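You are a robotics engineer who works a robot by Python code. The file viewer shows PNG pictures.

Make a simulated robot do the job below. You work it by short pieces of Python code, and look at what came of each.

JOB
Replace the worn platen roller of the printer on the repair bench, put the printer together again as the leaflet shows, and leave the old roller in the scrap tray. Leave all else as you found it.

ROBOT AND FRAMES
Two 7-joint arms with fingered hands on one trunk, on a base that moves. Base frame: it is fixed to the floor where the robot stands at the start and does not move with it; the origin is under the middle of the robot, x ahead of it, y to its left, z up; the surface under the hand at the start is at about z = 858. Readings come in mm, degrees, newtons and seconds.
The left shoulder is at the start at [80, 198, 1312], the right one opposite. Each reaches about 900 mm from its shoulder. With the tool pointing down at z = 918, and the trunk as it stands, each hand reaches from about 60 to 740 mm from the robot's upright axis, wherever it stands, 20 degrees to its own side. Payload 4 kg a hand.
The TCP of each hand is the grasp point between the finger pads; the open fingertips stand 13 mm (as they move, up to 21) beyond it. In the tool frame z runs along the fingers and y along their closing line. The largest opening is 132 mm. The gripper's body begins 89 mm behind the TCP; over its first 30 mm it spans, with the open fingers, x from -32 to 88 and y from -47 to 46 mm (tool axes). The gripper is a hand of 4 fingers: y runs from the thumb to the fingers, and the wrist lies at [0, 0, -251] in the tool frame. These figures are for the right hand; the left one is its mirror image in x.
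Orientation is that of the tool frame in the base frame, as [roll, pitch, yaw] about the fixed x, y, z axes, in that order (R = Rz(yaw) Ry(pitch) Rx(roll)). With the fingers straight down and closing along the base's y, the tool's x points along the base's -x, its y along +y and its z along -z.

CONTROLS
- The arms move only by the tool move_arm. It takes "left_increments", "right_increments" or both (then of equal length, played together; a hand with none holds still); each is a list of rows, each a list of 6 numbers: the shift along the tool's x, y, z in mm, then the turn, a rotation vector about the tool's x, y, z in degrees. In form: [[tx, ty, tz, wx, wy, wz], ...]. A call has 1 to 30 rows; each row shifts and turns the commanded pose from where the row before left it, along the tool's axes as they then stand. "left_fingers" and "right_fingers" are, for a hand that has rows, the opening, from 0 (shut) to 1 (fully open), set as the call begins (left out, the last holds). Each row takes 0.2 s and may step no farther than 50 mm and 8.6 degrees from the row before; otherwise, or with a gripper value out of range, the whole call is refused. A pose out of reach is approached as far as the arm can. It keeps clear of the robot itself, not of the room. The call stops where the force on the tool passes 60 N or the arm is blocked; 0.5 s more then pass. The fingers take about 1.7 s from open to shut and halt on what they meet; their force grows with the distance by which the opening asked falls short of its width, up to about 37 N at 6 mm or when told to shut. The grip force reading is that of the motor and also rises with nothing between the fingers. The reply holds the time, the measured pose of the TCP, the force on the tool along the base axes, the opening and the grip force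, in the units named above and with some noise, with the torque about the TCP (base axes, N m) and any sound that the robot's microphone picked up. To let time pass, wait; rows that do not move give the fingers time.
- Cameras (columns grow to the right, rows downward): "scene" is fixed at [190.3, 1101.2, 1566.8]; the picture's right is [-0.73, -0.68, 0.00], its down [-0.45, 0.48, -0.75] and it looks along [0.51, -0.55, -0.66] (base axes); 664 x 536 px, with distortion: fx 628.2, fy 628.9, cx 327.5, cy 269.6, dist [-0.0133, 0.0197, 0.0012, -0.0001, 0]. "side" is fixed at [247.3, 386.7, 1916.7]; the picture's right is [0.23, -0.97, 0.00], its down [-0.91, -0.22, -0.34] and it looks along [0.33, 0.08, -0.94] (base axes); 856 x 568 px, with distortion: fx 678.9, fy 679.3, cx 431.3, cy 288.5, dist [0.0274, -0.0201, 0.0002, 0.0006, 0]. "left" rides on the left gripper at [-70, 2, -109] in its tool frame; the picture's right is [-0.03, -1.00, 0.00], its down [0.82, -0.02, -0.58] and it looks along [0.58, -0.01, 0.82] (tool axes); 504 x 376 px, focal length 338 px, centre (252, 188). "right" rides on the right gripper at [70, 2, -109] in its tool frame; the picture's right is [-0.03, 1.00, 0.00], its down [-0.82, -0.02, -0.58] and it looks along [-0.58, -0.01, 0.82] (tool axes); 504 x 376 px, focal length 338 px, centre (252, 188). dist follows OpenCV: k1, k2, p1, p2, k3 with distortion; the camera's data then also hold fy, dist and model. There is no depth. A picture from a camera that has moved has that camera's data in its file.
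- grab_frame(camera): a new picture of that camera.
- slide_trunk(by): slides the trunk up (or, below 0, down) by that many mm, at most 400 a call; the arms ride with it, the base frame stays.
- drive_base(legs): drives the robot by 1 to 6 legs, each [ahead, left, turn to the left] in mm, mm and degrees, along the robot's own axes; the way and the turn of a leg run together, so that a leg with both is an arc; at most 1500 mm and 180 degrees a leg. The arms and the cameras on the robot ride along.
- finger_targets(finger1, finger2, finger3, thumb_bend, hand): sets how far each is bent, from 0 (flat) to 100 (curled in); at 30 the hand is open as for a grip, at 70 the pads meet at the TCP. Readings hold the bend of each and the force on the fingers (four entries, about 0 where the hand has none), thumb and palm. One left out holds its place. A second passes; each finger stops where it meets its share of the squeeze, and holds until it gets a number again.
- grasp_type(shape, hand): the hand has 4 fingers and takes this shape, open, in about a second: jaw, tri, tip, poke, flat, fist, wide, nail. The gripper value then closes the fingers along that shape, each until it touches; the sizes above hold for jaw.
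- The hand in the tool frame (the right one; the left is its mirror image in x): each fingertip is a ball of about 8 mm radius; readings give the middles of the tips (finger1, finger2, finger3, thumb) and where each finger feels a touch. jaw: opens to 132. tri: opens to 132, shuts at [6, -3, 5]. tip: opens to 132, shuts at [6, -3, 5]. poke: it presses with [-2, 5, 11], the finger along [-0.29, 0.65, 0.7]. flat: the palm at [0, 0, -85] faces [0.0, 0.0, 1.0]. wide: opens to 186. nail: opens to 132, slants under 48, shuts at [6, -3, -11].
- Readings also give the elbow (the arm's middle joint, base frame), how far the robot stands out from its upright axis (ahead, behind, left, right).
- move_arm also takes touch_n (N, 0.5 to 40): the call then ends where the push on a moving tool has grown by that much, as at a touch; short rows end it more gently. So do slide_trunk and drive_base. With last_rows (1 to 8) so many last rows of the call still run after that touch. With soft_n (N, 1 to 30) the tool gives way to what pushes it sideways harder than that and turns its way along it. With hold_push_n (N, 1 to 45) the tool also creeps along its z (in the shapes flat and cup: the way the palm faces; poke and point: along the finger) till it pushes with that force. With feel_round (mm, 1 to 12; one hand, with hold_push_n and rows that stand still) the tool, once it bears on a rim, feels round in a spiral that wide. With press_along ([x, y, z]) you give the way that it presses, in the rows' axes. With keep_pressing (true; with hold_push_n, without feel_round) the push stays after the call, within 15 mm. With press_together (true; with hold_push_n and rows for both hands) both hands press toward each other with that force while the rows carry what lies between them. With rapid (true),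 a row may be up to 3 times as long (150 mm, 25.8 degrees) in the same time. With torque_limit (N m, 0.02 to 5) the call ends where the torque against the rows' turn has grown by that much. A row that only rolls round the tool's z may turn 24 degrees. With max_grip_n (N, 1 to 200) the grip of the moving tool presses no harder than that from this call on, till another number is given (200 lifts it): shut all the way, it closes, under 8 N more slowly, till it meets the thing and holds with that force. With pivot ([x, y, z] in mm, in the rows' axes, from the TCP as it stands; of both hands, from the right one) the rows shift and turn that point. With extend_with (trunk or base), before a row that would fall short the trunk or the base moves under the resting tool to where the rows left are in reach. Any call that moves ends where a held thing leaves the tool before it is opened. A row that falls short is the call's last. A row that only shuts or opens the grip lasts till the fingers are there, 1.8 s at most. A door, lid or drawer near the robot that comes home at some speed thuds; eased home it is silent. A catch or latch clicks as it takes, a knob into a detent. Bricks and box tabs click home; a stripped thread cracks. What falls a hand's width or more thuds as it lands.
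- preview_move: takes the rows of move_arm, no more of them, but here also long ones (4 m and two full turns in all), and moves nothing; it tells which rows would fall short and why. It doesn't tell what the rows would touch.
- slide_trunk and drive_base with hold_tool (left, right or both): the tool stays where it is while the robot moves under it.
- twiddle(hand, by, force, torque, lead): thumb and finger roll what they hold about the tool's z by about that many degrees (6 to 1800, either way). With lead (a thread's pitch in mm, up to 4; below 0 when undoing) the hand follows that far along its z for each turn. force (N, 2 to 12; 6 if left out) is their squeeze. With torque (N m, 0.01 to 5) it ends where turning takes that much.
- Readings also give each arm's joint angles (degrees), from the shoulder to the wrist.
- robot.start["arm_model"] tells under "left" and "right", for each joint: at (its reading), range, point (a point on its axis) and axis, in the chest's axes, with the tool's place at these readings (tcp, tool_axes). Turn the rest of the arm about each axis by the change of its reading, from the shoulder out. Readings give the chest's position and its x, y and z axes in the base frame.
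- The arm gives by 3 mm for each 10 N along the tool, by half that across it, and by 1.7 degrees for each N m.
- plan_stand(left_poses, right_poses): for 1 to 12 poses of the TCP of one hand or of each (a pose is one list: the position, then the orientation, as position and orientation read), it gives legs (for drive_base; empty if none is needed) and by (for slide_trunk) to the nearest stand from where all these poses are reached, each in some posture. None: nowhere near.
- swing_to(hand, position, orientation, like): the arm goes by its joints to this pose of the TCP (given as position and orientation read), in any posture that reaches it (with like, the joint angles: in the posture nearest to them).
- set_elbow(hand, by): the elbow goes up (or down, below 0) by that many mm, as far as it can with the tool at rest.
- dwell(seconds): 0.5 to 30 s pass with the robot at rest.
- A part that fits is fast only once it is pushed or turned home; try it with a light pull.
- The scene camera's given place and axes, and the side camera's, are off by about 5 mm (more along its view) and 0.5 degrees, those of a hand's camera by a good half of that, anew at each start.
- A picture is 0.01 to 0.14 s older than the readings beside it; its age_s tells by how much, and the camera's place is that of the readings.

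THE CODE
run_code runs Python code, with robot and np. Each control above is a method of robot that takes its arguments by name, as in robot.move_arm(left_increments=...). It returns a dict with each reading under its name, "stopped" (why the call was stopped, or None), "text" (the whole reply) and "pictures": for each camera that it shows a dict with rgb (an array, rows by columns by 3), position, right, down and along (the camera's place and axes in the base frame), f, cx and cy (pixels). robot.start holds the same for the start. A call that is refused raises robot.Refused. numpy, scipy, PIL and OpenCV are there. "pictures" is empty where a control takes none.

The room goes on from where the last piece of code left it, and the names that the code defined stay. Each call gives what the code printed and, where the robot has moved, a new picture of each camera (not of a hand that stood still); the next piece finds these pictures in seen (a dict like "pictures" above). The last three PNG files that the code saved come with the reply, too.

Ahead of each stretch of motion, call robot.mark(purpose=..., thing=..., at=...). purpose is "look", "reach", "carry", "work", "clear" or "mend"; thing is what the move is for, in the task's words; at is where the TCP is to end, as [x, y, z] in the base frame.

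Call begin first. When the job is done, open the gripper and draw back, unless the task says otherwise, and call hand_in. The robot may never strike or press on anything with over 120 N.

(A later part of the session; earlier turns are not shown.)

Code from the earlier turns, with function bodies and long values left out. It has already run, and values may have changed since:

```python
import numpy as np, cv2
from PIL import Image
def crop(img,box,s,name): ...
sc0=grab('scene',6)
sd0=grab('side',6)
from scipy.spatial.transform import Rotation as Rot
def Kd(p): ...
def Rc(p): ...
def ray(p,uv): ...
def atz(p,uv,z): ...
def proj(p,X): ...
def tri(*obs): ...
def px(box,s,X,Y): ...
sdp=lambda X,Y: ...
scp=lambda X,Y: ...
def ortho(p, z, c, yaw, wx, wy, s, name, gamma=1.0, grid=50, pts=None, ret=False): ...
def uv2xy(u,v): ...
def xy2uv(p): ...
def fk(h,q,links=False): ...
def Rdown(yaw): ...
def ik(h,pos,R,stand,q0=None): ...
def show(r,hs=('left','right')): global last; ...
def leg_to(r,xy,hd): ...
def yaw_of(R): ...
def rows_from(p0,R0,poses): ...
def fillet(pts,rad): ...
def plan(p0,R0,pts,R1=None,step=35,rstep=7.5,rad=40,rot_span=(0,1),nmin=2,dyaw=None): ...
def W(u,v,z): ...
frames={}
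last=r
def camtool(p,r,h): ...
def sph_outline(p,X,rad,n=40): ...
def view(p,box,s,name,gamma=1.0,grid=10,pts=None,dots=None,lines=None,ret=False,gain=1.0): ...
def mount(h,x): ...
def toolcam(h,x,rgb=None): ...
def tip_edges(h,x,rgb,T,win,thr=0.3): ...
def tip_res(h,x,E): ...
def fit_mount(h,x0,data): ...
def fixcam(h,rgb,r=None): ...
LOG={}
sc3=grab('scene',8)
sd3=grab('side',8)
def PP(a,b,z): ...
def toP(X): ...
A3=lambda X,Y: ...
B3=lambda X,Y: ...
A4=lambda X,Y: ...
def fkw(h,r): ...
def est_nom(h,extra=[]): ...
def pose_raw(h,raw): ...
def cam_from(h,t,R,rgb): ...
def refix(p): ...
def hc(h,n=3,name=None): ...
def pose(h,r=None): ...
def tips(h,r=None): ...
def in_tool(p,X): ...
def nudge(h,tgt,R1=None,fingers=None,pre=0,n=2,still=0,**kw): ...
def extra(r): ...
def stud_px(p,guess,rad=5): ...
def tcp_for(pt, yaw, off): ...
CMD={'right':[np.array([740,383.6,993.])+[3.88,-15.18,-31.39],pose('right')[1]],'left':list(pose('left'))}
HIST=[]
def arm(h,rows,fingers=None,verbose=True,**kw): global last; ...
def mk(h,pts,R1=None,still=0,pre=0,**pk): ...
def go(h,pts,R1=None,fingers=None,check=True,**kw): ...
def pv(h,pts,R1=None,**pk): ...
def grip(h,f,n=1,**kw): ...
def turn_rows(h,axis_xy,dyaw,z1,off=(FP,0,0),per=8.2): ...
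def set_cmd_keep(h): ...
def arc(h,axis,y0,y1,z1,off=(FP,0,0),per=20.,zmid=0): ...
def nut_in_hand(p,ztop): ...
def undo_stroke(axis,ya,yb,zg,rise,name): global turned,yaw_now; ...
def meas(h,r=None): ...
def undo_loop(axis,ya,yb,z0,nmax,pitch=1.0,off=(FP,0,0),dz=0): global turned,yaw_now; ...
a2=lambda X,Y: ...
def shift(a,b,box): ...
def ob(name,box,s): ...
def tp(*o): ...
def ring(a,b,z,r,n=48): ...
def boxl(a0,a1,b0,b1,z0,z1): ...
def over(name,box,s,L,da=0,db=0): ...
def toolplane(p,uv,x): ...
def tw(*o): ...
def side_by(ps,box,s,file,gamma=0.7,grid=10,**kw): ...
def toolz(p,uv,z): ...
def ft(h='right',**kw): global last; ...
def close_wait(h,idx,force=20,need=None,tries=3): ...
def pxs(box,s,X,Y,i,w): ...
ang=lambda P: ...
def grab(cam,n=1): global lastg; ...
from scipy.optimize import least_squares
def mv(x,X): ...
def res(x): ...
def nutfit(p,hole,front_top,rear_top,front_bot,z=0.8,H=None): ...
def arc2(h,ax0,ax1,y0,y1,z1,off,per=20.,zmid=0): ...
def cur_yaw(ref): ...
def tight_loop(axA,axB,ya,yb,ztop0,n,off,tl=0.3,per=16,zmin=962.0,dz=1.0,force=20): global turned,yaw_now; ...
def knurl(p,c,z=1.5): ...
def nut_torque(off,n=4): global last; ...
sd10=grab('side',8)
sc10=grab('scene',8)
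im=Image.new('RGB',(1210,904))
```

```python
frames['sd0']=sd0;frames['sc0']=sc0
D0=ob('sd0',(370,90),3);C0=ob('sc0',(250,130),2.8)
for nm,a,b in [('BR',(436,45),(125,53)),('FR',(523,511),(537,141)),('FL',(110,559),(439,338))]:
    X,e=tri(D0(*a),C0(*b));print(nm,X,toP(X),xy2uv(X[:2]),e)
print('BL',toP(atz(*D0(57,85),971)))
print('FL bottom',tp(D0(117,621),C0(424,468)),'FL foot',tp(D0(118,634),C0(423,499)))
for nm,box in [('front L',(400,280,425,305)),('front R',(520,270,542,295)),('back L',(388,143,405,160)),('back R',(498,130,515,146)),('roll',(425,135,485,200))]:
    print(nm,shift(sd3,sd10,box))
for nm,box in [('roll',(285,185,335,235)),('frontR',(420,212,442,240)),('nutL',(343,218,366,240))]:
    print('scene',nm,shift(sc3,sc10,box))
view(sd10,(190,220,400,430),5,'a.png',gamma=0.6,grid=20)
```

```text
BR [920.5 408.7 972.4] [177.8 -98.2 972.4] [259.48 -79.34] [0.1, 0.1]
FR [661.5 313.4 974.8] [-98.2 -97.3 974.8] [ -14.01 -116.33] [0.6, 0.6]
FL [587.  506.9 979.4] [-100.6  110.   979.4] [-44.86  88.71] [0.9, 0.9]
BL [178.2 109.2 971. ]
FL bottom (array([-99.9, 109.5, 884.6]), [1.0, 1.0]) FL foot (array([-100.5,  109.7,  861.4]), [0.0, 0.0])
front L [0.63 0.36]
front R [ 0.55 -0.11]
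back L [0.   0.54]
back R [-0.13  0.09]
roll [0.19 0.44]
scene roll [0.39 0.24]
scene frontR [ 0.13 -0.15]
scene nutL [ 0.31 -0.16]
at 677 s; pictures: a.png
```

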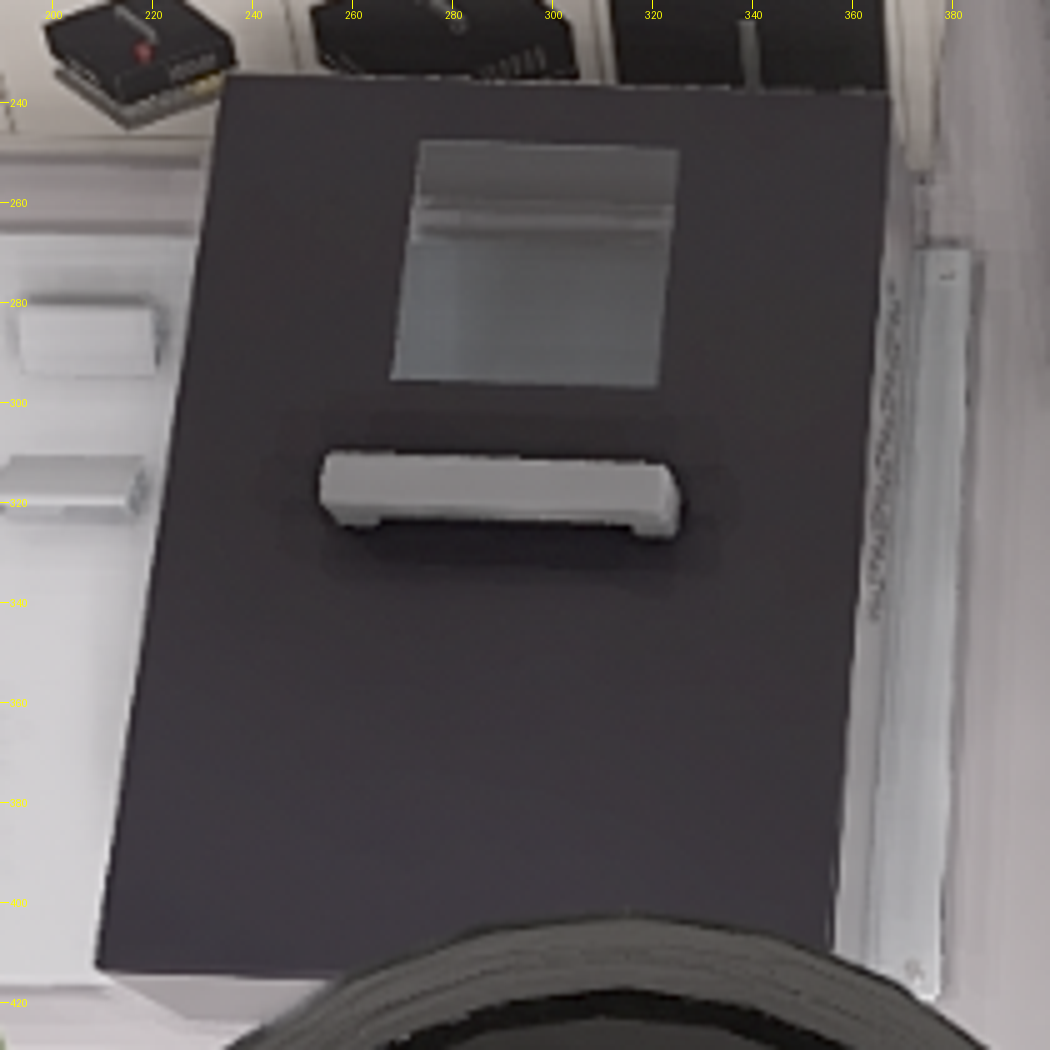

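```python
T=np.array([487.0,654.8,974.0])
robot.mark(purpose='reach',thing='cover',at=[float(x) for x in T])
r=go('left',[[T[0]-15,T[1]+14,1035],[T[0],T[1],1000]],Rdown(-77.7),step=32,rad=30,rot_span=(0,0.85))
p=hc('left',5,'l8')
side_by([frames['l7'],p],(120,0,380,310),2.3,'a.png',gamma=0.7,grid=20)
```

```text
t680.4 left at [486.27 654.62 996.58] yaw -77.6 tilt [ 0.08 -0.21] err [-0.73 -0.18 -3.42] F [-0.2  0.5 -0.7] mean None M [0.01, -0.02, -0.03] w 43.8 ff [0.0, 0.0, 0.0, 0.0, 0.1] j [27, -36, 70, 76, 125, 142, 98]
at 680 s; pictures: scene, left, side, a.png
```

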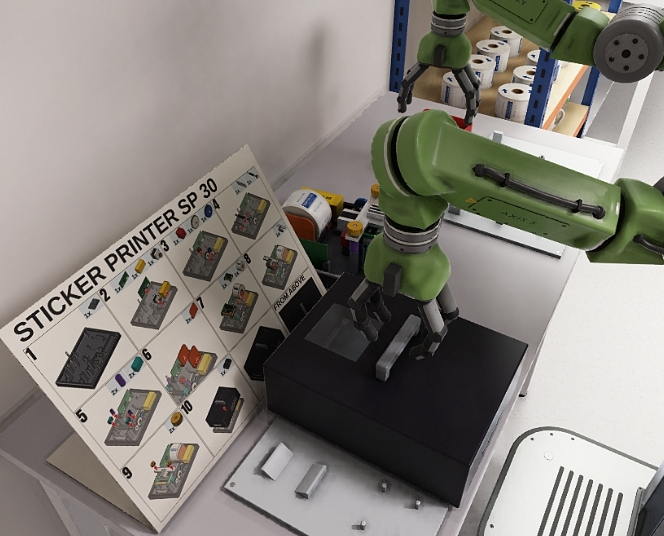

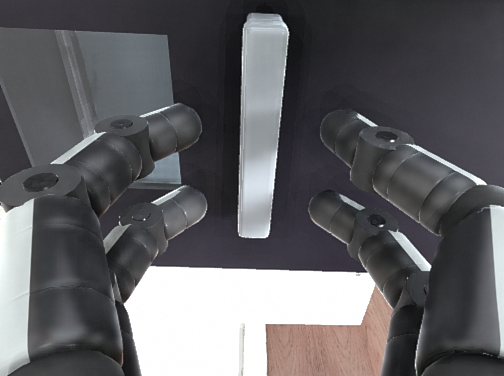

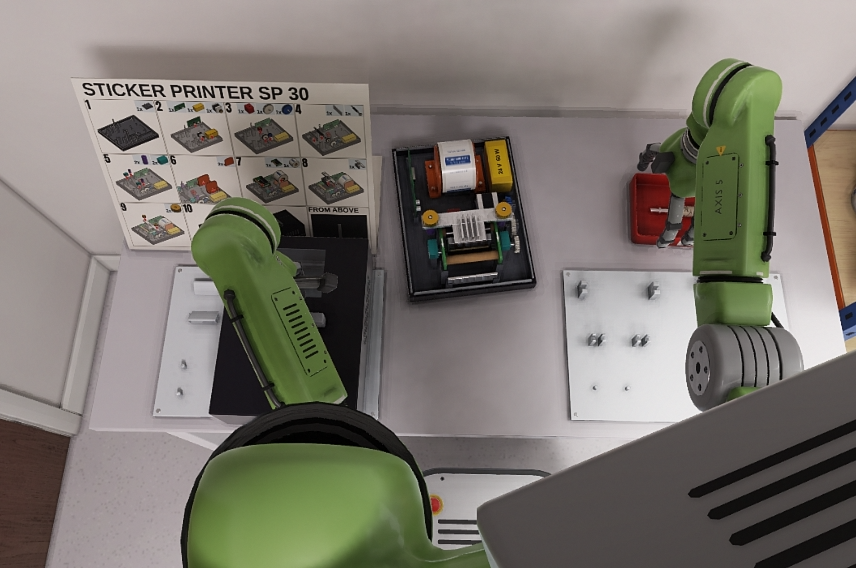

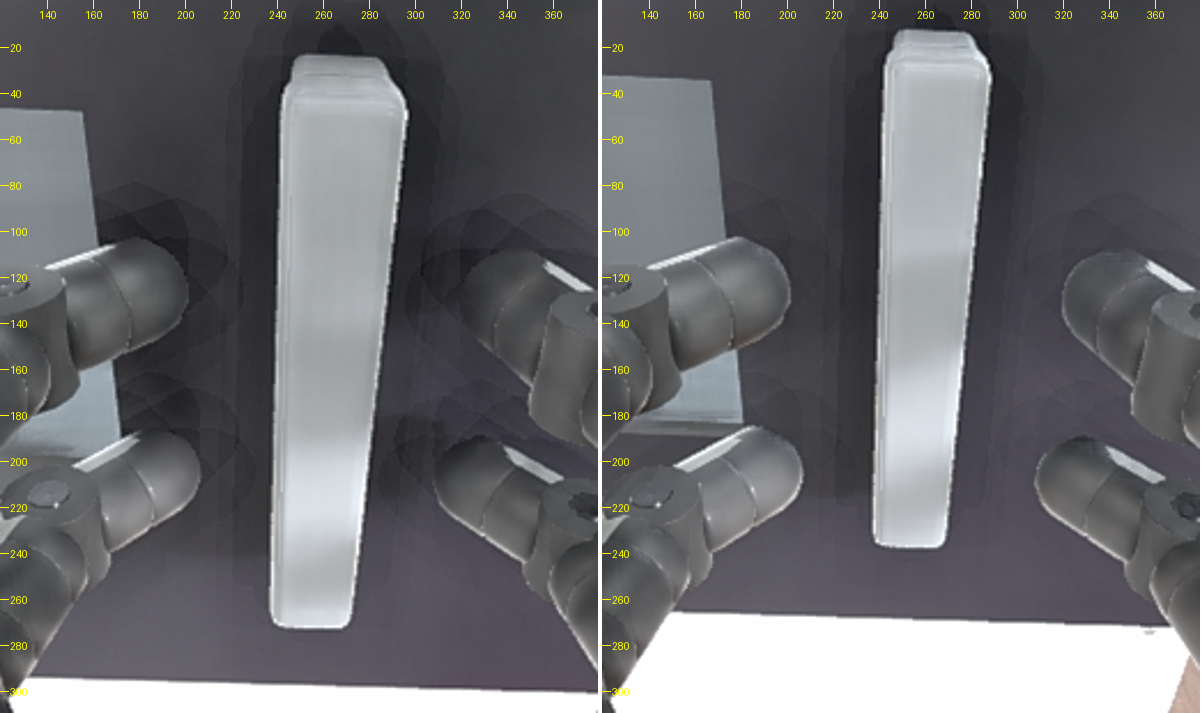

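```python
c0=CMD['left'][0]
r=go('left',[[c0[0]+0.6,c0[1]+0.2,975.5]],step=10)
hc('left',3,'l9')
r=close_wait('left',(0,1,2,4),force=200,need=26)
print(r['left_finger forces'],r['left_width'],r['left_touch'],r['left_wrist_force'],meas('left')[0])
p=hc('left',5,'l10')
side_by([frames['l4'],p],(120,0,380,310),2.3,'a.png',gamma=0.7,grid=20)
HOME=np.array([756.13,453.36,993.8]);print(xy2uv(HOME[:2]))
c0=CMD['left'][0]
path=[[c0[0],c0[1],1008],W(-80,250,1042),W(-60,195,1096),W(-50,20,1099),[HOME[0],HOME[1],1099]]
rows=mk('left',path,Rdown(-69.2),step=32,rad=35,rot_span=(0.6,0.97));print(len(rows))
print(robot.preview_move(left_increments=rows)['text'][:900])
```

```text
t681.5 left at [487.19 655.21 972.86] yaw -77.5 tilt [-0.01 -0.24] err [-0.23  0.26 -2.64] F [ 0.1 -0.8  0. ] mean None M [0.0, 0.0, -0.03] w 43.8 ff [0.0, 0.1, 0.0, 0.1, 0.0] j [27, -33, 64, 76, 128, 138, 101]
[28.3, 29.7, 28.2, 0.0, 30.2, 0.0] 13.6 [[-18.0, 7.3, 3.1], [17.5, 6.6, 4.3], [18.2, -9.0, 3.2], [-19.4, -9.6, 4.6]] [0.4, -0.7, 0.3] [487.14 655.22 972.35]
[108.67  -0.16]
20
every row is in reach
left fingertips at the last pose, as now bent (base frame): [[772.0, 440.0, 1094.0], [760.0, 474.0, 1094.0], [737.0, 465.0, 1094.0], [748.0, 431.0, 1094.0]]
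at 683 s; pictures: scene, left, side, a.png
```

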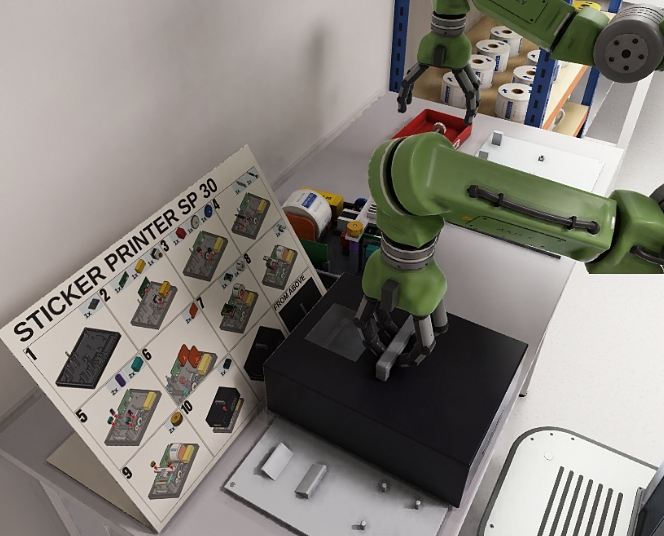

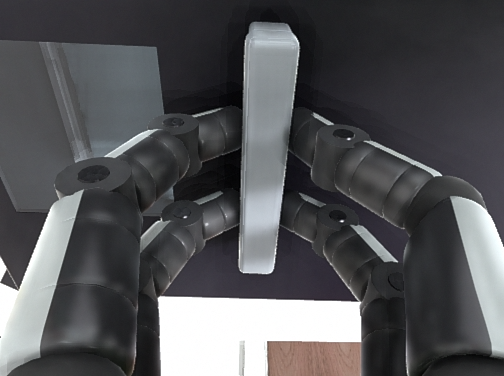

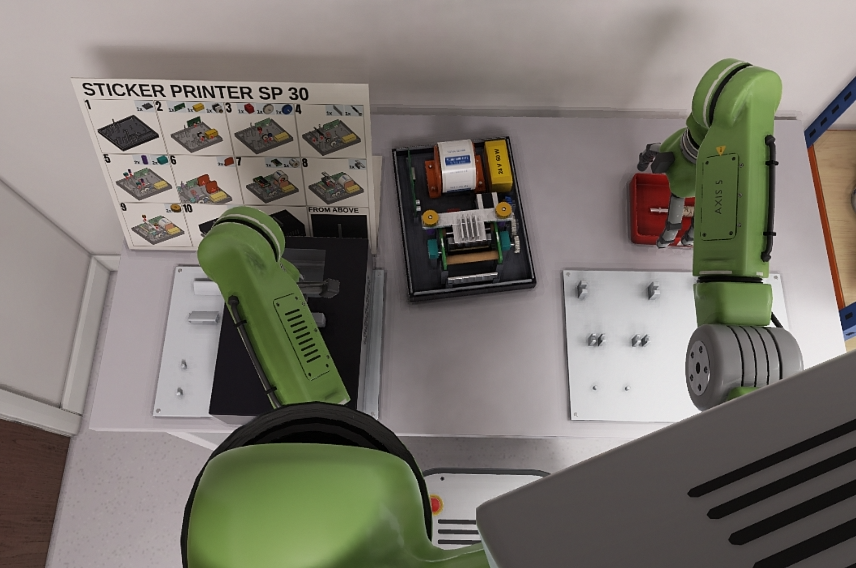

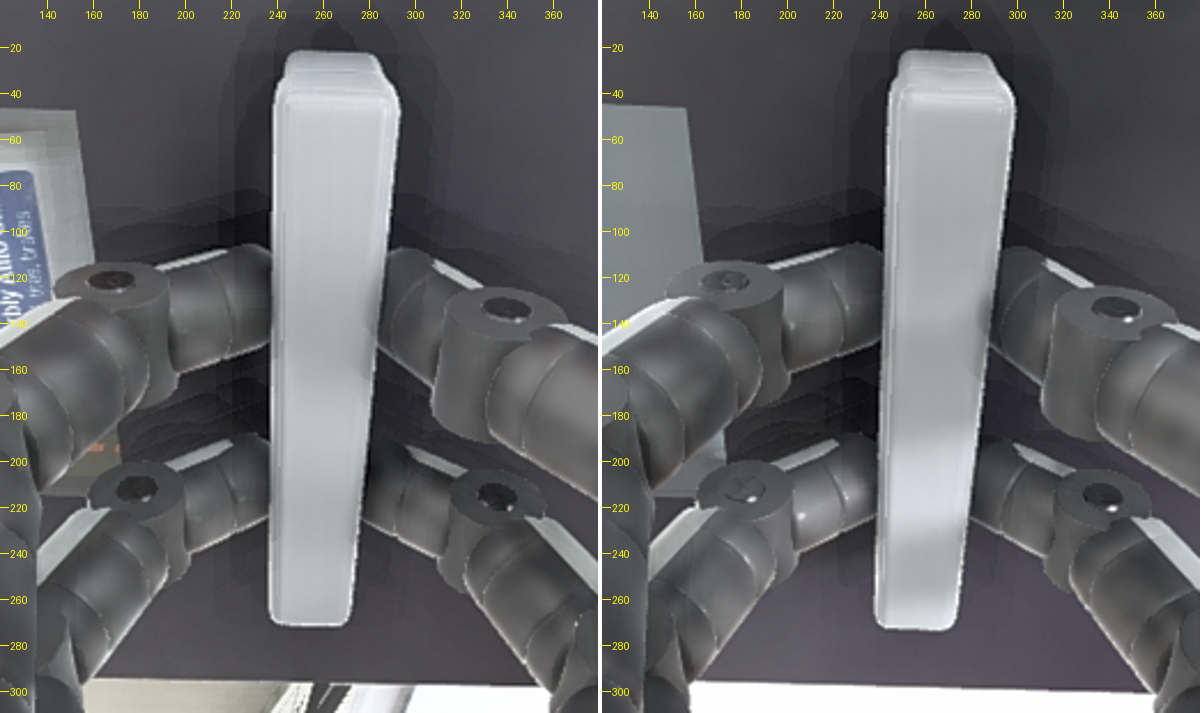

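```python
def sweep(h,rows):
    t,R=CMD[h];out=[]
    for row in rows:
        t=t+R@np.array(row[:3]);R=R@Rot.from_rotvec(np.radians(row[3:])).as_matrix();out.append((t,R))
    return out
okk=True
for t,R in sweep('left',rows):
    E=[t+R@np.array([x,y,115]) for x in np.linspace(-104,104,15) for y in (-139,139)]+[t+R@np.array([x,y,115]) for x in (-104,104) for y in np.linspace(-139,139,20)]
    U=np.array([[*xy2uv(e[:2]),e[2]] for e in E]);Pp=np.array([toP(e) for e in E])
    m=U[:,1]>134;lf=(38+0.594*(U[m,2]-858)-U[m,0]).min() if m.any() else 999
    m2=(Pp[:,0]>-105)&(Pp[:,0]<185)&(abs(Pp[:,1])<115);pr=(Pp[m2,2]-np.where((Pp[m2,0]>-50)&(abs(Pp[m2,1])<90),961,935)).min() if m2.any() else 999
    print(np.r_[xy2uv(t[:2]),t[2]].round(0),round(lf),round(pr));okk&=(lf>8)&(pr>10)
if okk:
    robot.mark(purpose='carry',thing='cover',at=[float(x) for x in HOME])
    r=arm('left',rows)
    p=hc('left',5,'l11')
    sd11=grab('side',6);sc11=grab('scene',6);v2=hc('right',5,'v2')
    side_by([frames['l4'],p],(120,0,380,310),2.3,'a.png',gamma=0.7,grid=20)
```

```text
[-110.  255.  977.] 11 999
[-110.  255.  987.] 16 999
[-107.  254. 1002.] 23 999
[ -97.  253. 1022.] 25 999
[ -81.  244. 1044.] 22 999
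[ -71.  225. 1067.] 25 999
[ -63.  201. 1086.] 29 36
[ -59.  171. 1096.] 30 20
[ -57.  140. 1097.] 29 21
[ -55.  108. 1097.] 28 22
[ -53.   77. 1098.] 26 22
[ -51.   45. 1099.] 25 22
[ -32.   20. 1099.] 999 23
[  -1.   14. 1099.] 999 23
[  30.   10. 1099.] 999 23
[  58.    6. 1099.] 999 23
[  80.    3. 1099.] 999 23
[  96.    1. 1099.] 999 23
[ 106.    0. 1099.] 999 23
[ 109.   -0. 1099.] 999 23
t688.6 left at [ 754.34  452.77 1097.75] yaw -69.4 tilt [-0.16  0.2 ] err [-1.79 -0.59 -1.25] F [ 0.4 -0.1 -5. ] mean None M [0.02, 0.01, 0.01] w 13.6 ff [33.3, 34.2, 33.3, 0.0, 34.2] j [-12, 17, 60, 35, 121, 146, 142]
   tips [[-17.8, 11.4, 4.2], [18.4, 11.2, 3.8], [17.5, -13.7, 4.4], [-18.8, -13.8, 4.5]] touch [[-18.3, 6.7, 4.1], [18.1, 7.3, 4.6], [18.1, -8.5, 4.1], [-19.5, -8.8, 4.6]]
at 689 s; pictures: scene, left, side, a.png
```

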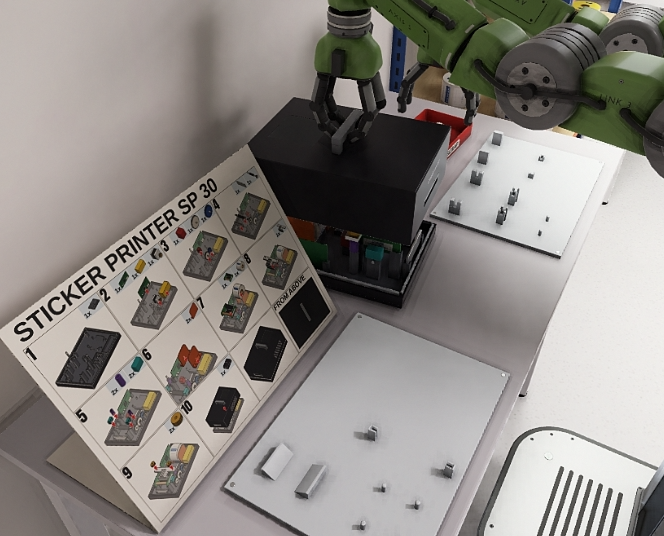

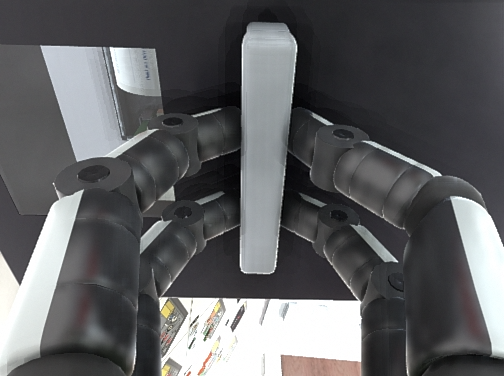

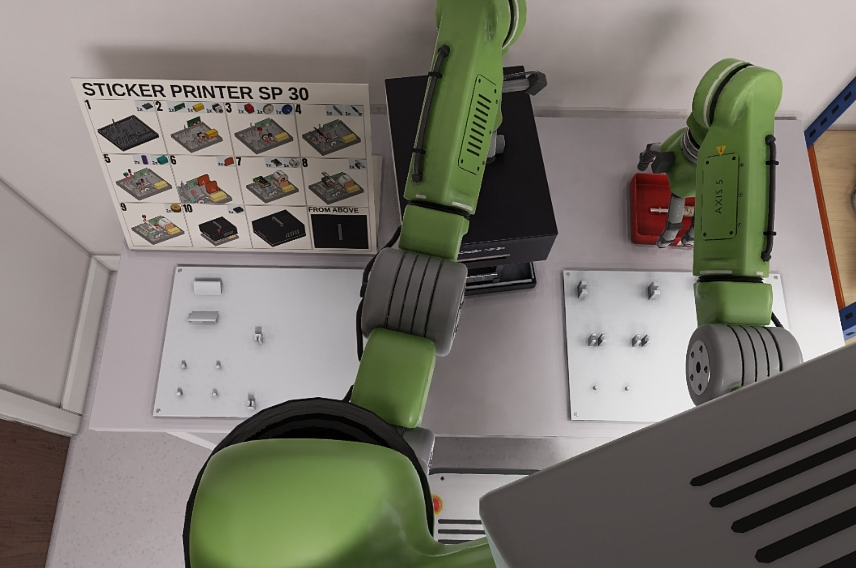

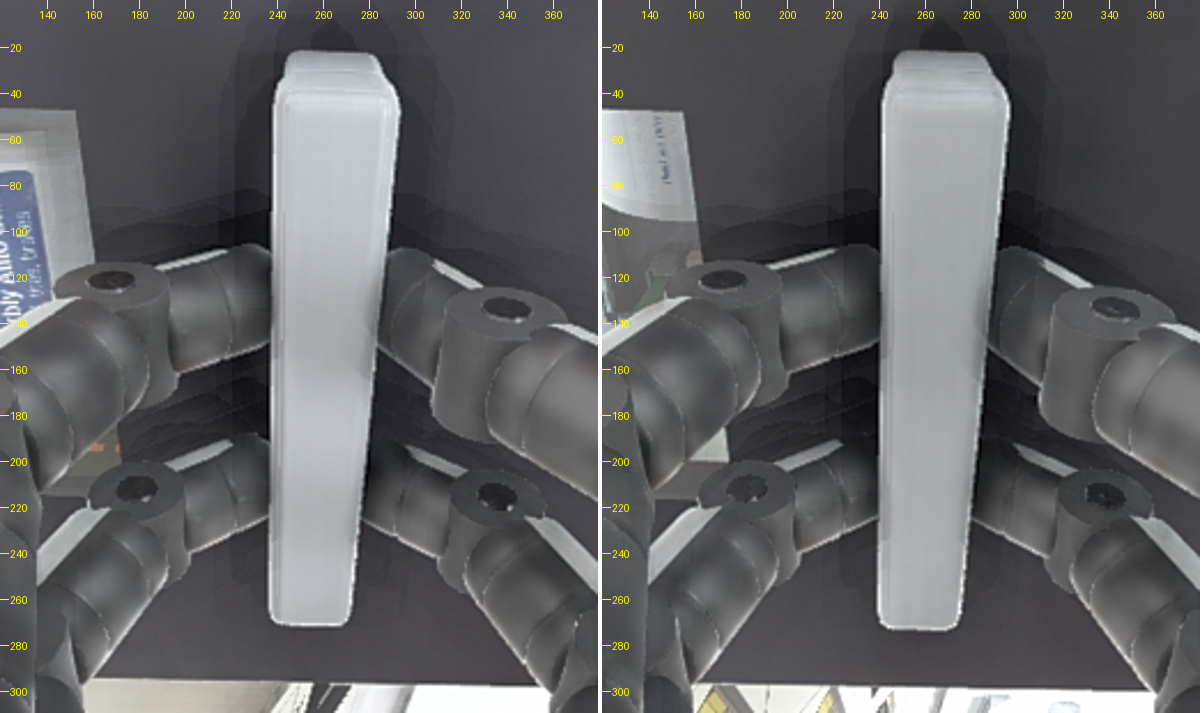

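```python
l4=frames['l4'];l11=frames['l11']
if 't' not in l4: refix(l4)
ims=[]
for box in [(20,30,70,60),(135,32,175,62),(0,200,40,230),(150,200,190,230)]:
    ims.append([view(q,box,6,'',gamma=0.5,ret=True) for q in (l4,l11)])
im=Image.new('RGB',(1220,370));x=0
for a,b in ims: im.paste(a,(x,0));im.paste(b,(x,185));x+=a.width+5
im.save('a.png')
for nm,box in [('handle near',(232,12,300,50)),('handle far',(228,255,282,280))]: print(nm,shift(l4,l11,box))
def edge_y(p,x,y0,y1):
    a=np.asarray(p['rgb']).mean(2)[y0:y1,x-2:x+3].mean(1);g=np.abs(np.diff(a));i=g.argmax();w=g[max(i-2,0):i+3];return y0+0.5+(w*np.arange(max(i-2,0),max(i-2,0)+len(w))).sum()/w.sum()
for x in (140,200,260,320,355): print(x,edge_y(l4,x,285,310).round(2),edge_y(l11,x,285,310).round(2))
view(v2,(0,180,504,376),2.4,'b.png',gamma=0.6,grid=20)
```

```text
handle near [ 2.94 -0.45]
handle far [3.17 1.75]
140 293.56 292.01
200 295.3 297.23
260 305.95 298.21
320 297.38 299.32
355 298.32 299.86
at 689 s; pictures: a.png, b.png
```

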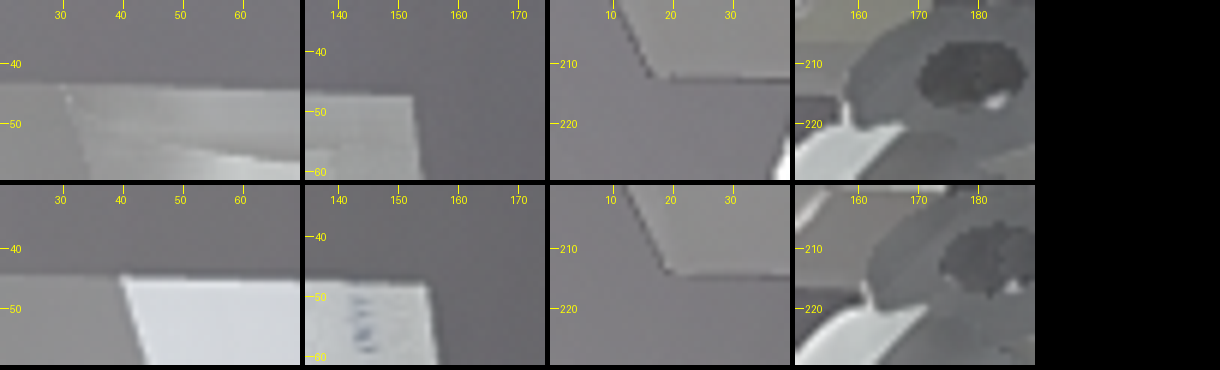

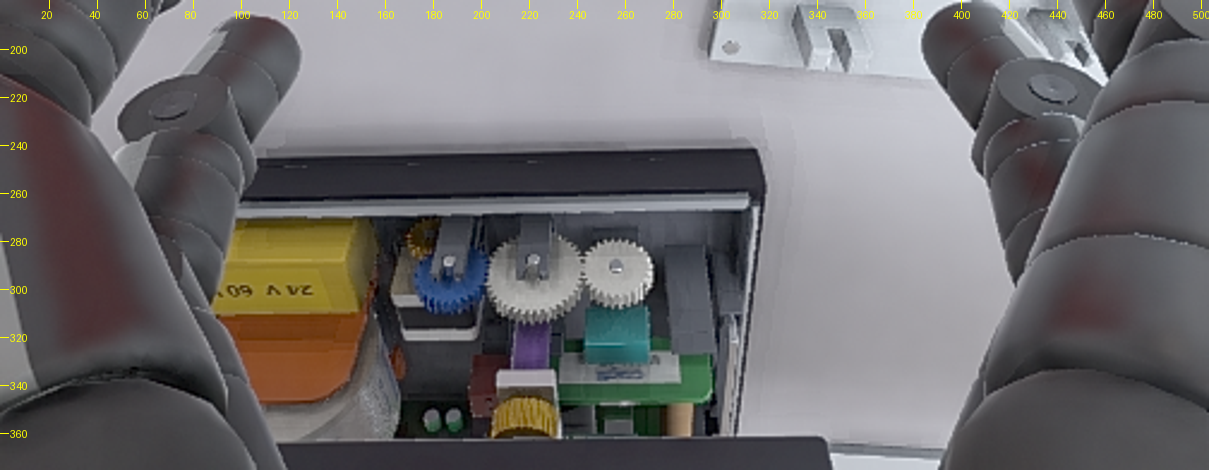

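```python
Fs=[((266,32),(2.94,-0.45),4,(1,0.3)),((255,268),(3.17,1.75),-3,(1,1)),((152.5,47.3),(2.5,1.0),22,(1,1)),((16.7,212.6),(2.6,1.8),22,(1,1)),((200,295.3),(0,1.93),22,(0,1)),((320,297.4),(0,1.94),22,(0,1)),((30,43.4),(0,1.1),22,(0,1))]
X=np.array([toolz(l4,q,z) for q,_,z,_ in Fs]);U=np.array([np.add(q,d) for q,d,_,_ in Fs]);Wt=np.array([w for *_,w in Fs])
def res(x): return np.r_[((proj(l4,l4['t']+mv(x,X)@l4['R'].T)-U)*Wt).ravel()/0.4,x[3:]/1.0]
s=least_squares(res,np.zeros(6));print(s.x.round(2),s.fun.round(1));xin=s.x
Rin=Rot.from_rotvec(np.radians(xin[3:])).as_matrix()
Rh=Rot.from_euler('z',0.19,degrees=True).as_matrix()@Rdown(-69.4)
R1=Rh@Rin.T;T1=HOME-R1@xin[:3];print(T1,yaw_of(R1),np.degrees(R1[:2,2]))
t,R=meas('left');off=(CMD['left'][0]-t)*0.5;off[2]=0
r=go('left',[[*(T1+off)[:2],1085],[*(T1+off)[:2],T1[2]+15]],R1,step=9,rad=3,rot_span=(0,0.2),touch_n=5)
sd12=grab('side',8);sc12=grab('scene',8);v3=hc('right',8,'v3');hc('left',4,'l12')
side_by([sc0,sc12],(310,215,450,320),4.3,'a.png',gamma=0.55,grid=10)
side_by([sd0,sd12],(470,90,560,310),4.3,'b.png',gamma=0.55,grid=20)
view(v3,(80,220,380,376),4,'c.png',gamma=0.5,grid=10)
```

```text
[-0.22 -1.15 -0.95  0.23  0.28 -0.31] [ 0.2  0.2 -0.2 -0.1 -0.1 -0.6 -0.1 -0.2  0.   0.   0.   0.   0.   0.6  0.2  0.3 -0.3]
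[757.13 453.97 992.85] -69.51712360830528 [ 0.32 -0.18]
t693.0 left at [ 758.42  453.69 1007.37] yaw -69.4 tilt [ 0.09 -0.  ] err [ 0.39 -0.57 -0.48] F [ 0.4 -0.3 -6.7] mean None M [0.0, -0.03, 0.03] w 13.5 ff [33.2, 34.4, 33.4, 0.0, 34.2] j [-12, 18, 43, 43, 133, 130, 153]
   tips [[-17.8, 11.4, 4.2], [18.4, 11.2, 3.8], [17.5, -13.7, 4.4], [-18.8, -13.8, 4.5]] touch [[-17.4, 6.7, 3.3], [17.7, 7.2, 3.3], [17.1, -9.2, 4.3], [-19.1, -9.0, 3.7]]
at 693 s; pictures: scene, left, side, a.png, b.png, c.png
```

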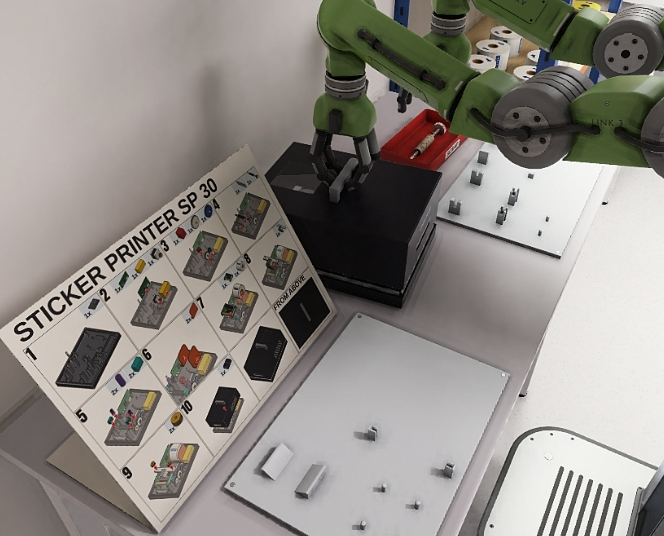

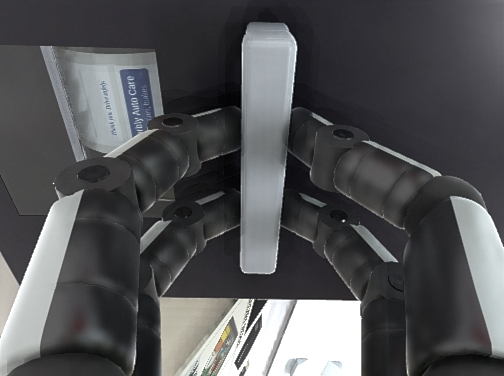

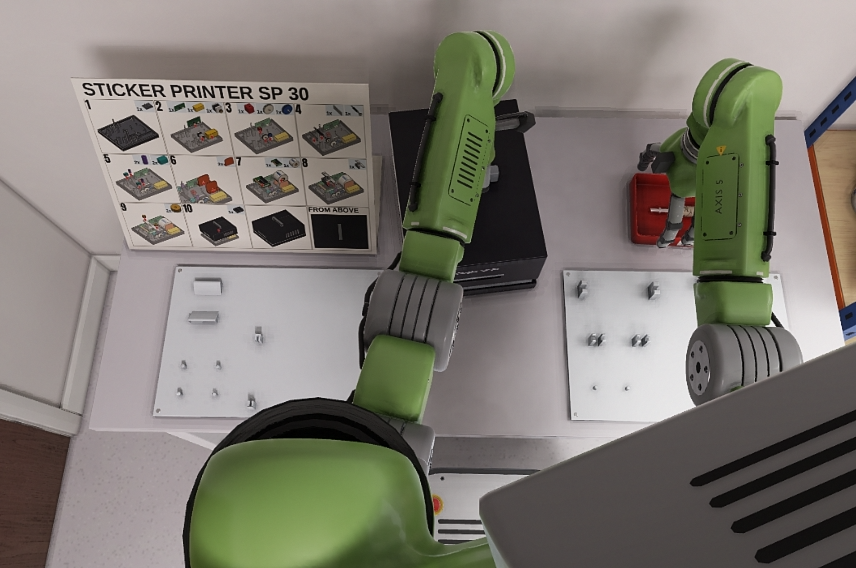

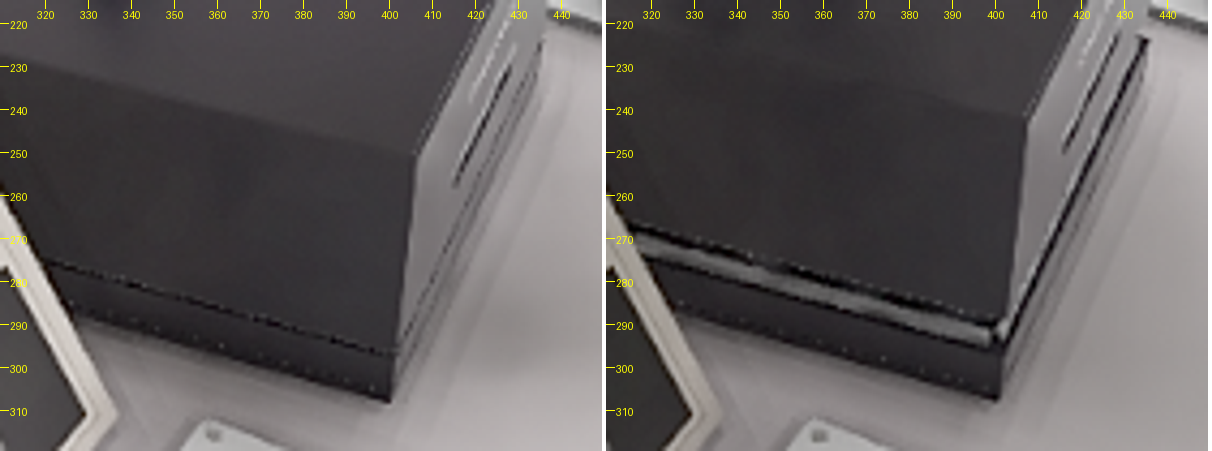

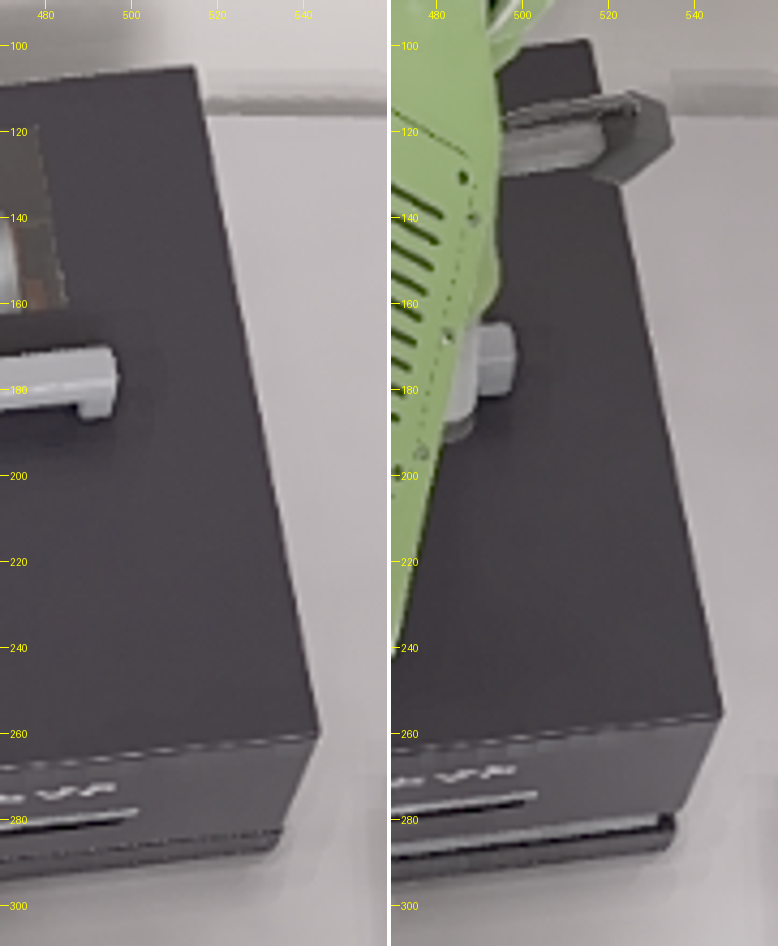

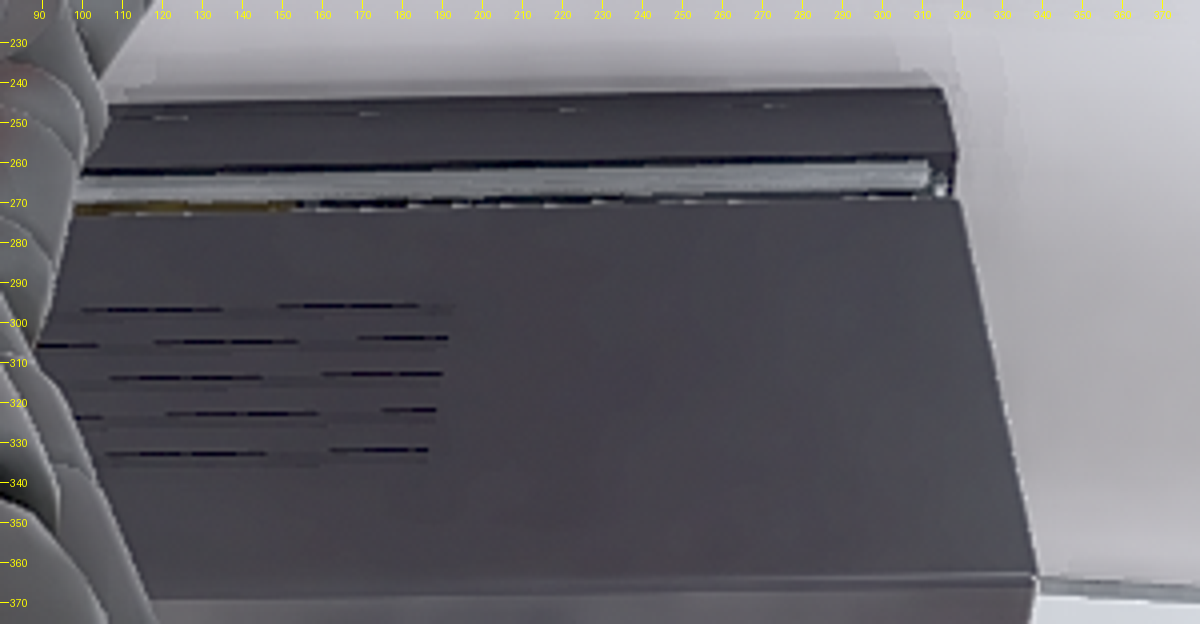

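```python
import inspect
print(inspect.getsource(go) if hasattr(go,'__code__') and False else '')
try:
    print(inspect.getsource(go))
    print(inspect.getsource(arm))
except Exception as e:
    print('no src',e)
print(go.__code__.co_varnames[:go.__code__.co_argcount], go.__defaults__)
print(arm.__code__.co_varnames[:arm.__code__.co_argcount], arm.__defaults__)
print('T1',T1,'CMD',CMD['left'])
print(meas('left'))
print(toP(T1), toP(CMD['left'][0]))
```

```text
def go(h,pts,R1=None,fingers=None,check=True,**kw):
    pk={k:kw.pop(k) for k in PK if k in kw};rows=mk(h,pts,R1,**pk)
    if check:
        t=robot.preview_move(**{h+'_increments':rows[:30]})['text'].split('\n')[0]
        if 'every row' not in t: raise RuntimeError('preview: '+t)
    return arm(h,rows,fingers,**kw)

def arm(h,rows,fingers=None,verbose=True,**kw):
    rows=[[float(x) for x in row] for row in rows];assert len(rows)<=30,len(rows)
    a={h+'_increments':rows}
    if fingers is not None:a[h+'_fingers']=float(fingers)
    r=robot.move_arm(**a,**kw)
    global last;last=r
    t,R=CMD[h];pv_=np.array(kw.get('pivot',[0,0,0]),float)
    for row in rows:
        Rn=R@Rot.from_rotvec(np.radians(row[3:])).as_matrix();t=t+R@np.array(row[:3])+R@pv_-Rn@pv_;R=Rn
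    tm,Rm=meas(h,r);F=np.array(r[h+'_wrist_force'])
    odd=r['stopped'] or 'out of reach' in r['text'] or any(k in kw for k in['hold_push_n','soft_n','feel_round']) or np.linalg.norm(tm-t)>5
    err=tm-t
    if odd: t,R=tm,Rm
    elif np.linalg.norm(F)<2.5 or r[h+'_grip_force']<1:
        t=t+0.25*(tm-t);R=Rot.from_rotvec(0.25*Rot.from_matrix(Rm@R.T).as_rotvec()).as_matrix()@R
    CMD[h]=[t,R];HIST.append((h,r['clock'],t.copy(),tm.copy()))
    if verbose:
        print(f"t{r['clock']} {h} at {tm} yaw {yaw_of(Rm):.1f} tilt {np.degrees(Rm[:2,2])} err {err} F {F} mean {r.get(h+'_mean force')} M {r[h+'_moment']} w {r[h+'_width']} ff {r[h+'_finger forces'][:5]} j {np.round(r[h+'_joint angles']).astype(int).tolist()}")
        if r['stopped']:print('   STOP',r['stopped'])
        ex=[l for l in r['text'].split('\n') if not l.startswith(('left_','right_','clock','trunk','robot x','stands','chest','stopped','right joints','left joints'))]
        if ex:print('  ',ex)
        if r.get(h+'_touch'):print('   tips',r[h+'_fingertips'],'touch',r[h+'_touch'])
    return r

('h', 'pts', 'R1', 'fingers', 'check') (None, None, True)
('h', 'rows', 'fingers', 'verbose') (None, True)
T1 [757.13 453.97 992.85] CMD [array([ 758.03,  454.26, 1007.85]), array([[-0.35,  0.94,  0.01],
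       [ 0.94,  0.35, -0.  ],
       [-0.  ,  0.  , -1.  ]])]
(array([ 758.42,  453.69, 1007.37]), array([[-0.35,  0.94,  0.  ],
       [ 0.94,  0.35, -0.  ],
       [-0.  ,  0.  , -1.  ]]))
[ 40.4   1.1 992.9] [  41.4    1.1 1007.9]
at 693 s; pictures: none, as the robot has not moved
```

```python
from PIL import Image
for c in ('scene','side','right'):
    p=robot.grab_frame(camera=c)['pictures'][c]
    Image.fromarray(np.array(p['rgb']).astype('uint8')).resize((p['rgb'].shape[1]*2,p['rgb'].shape[0]*2),Image.LANCZOS).save(f'/tmp/now_{c}.png')
```

```text
at 693 s; pictures: now_scene.png, now_side.png, now_right.png
```

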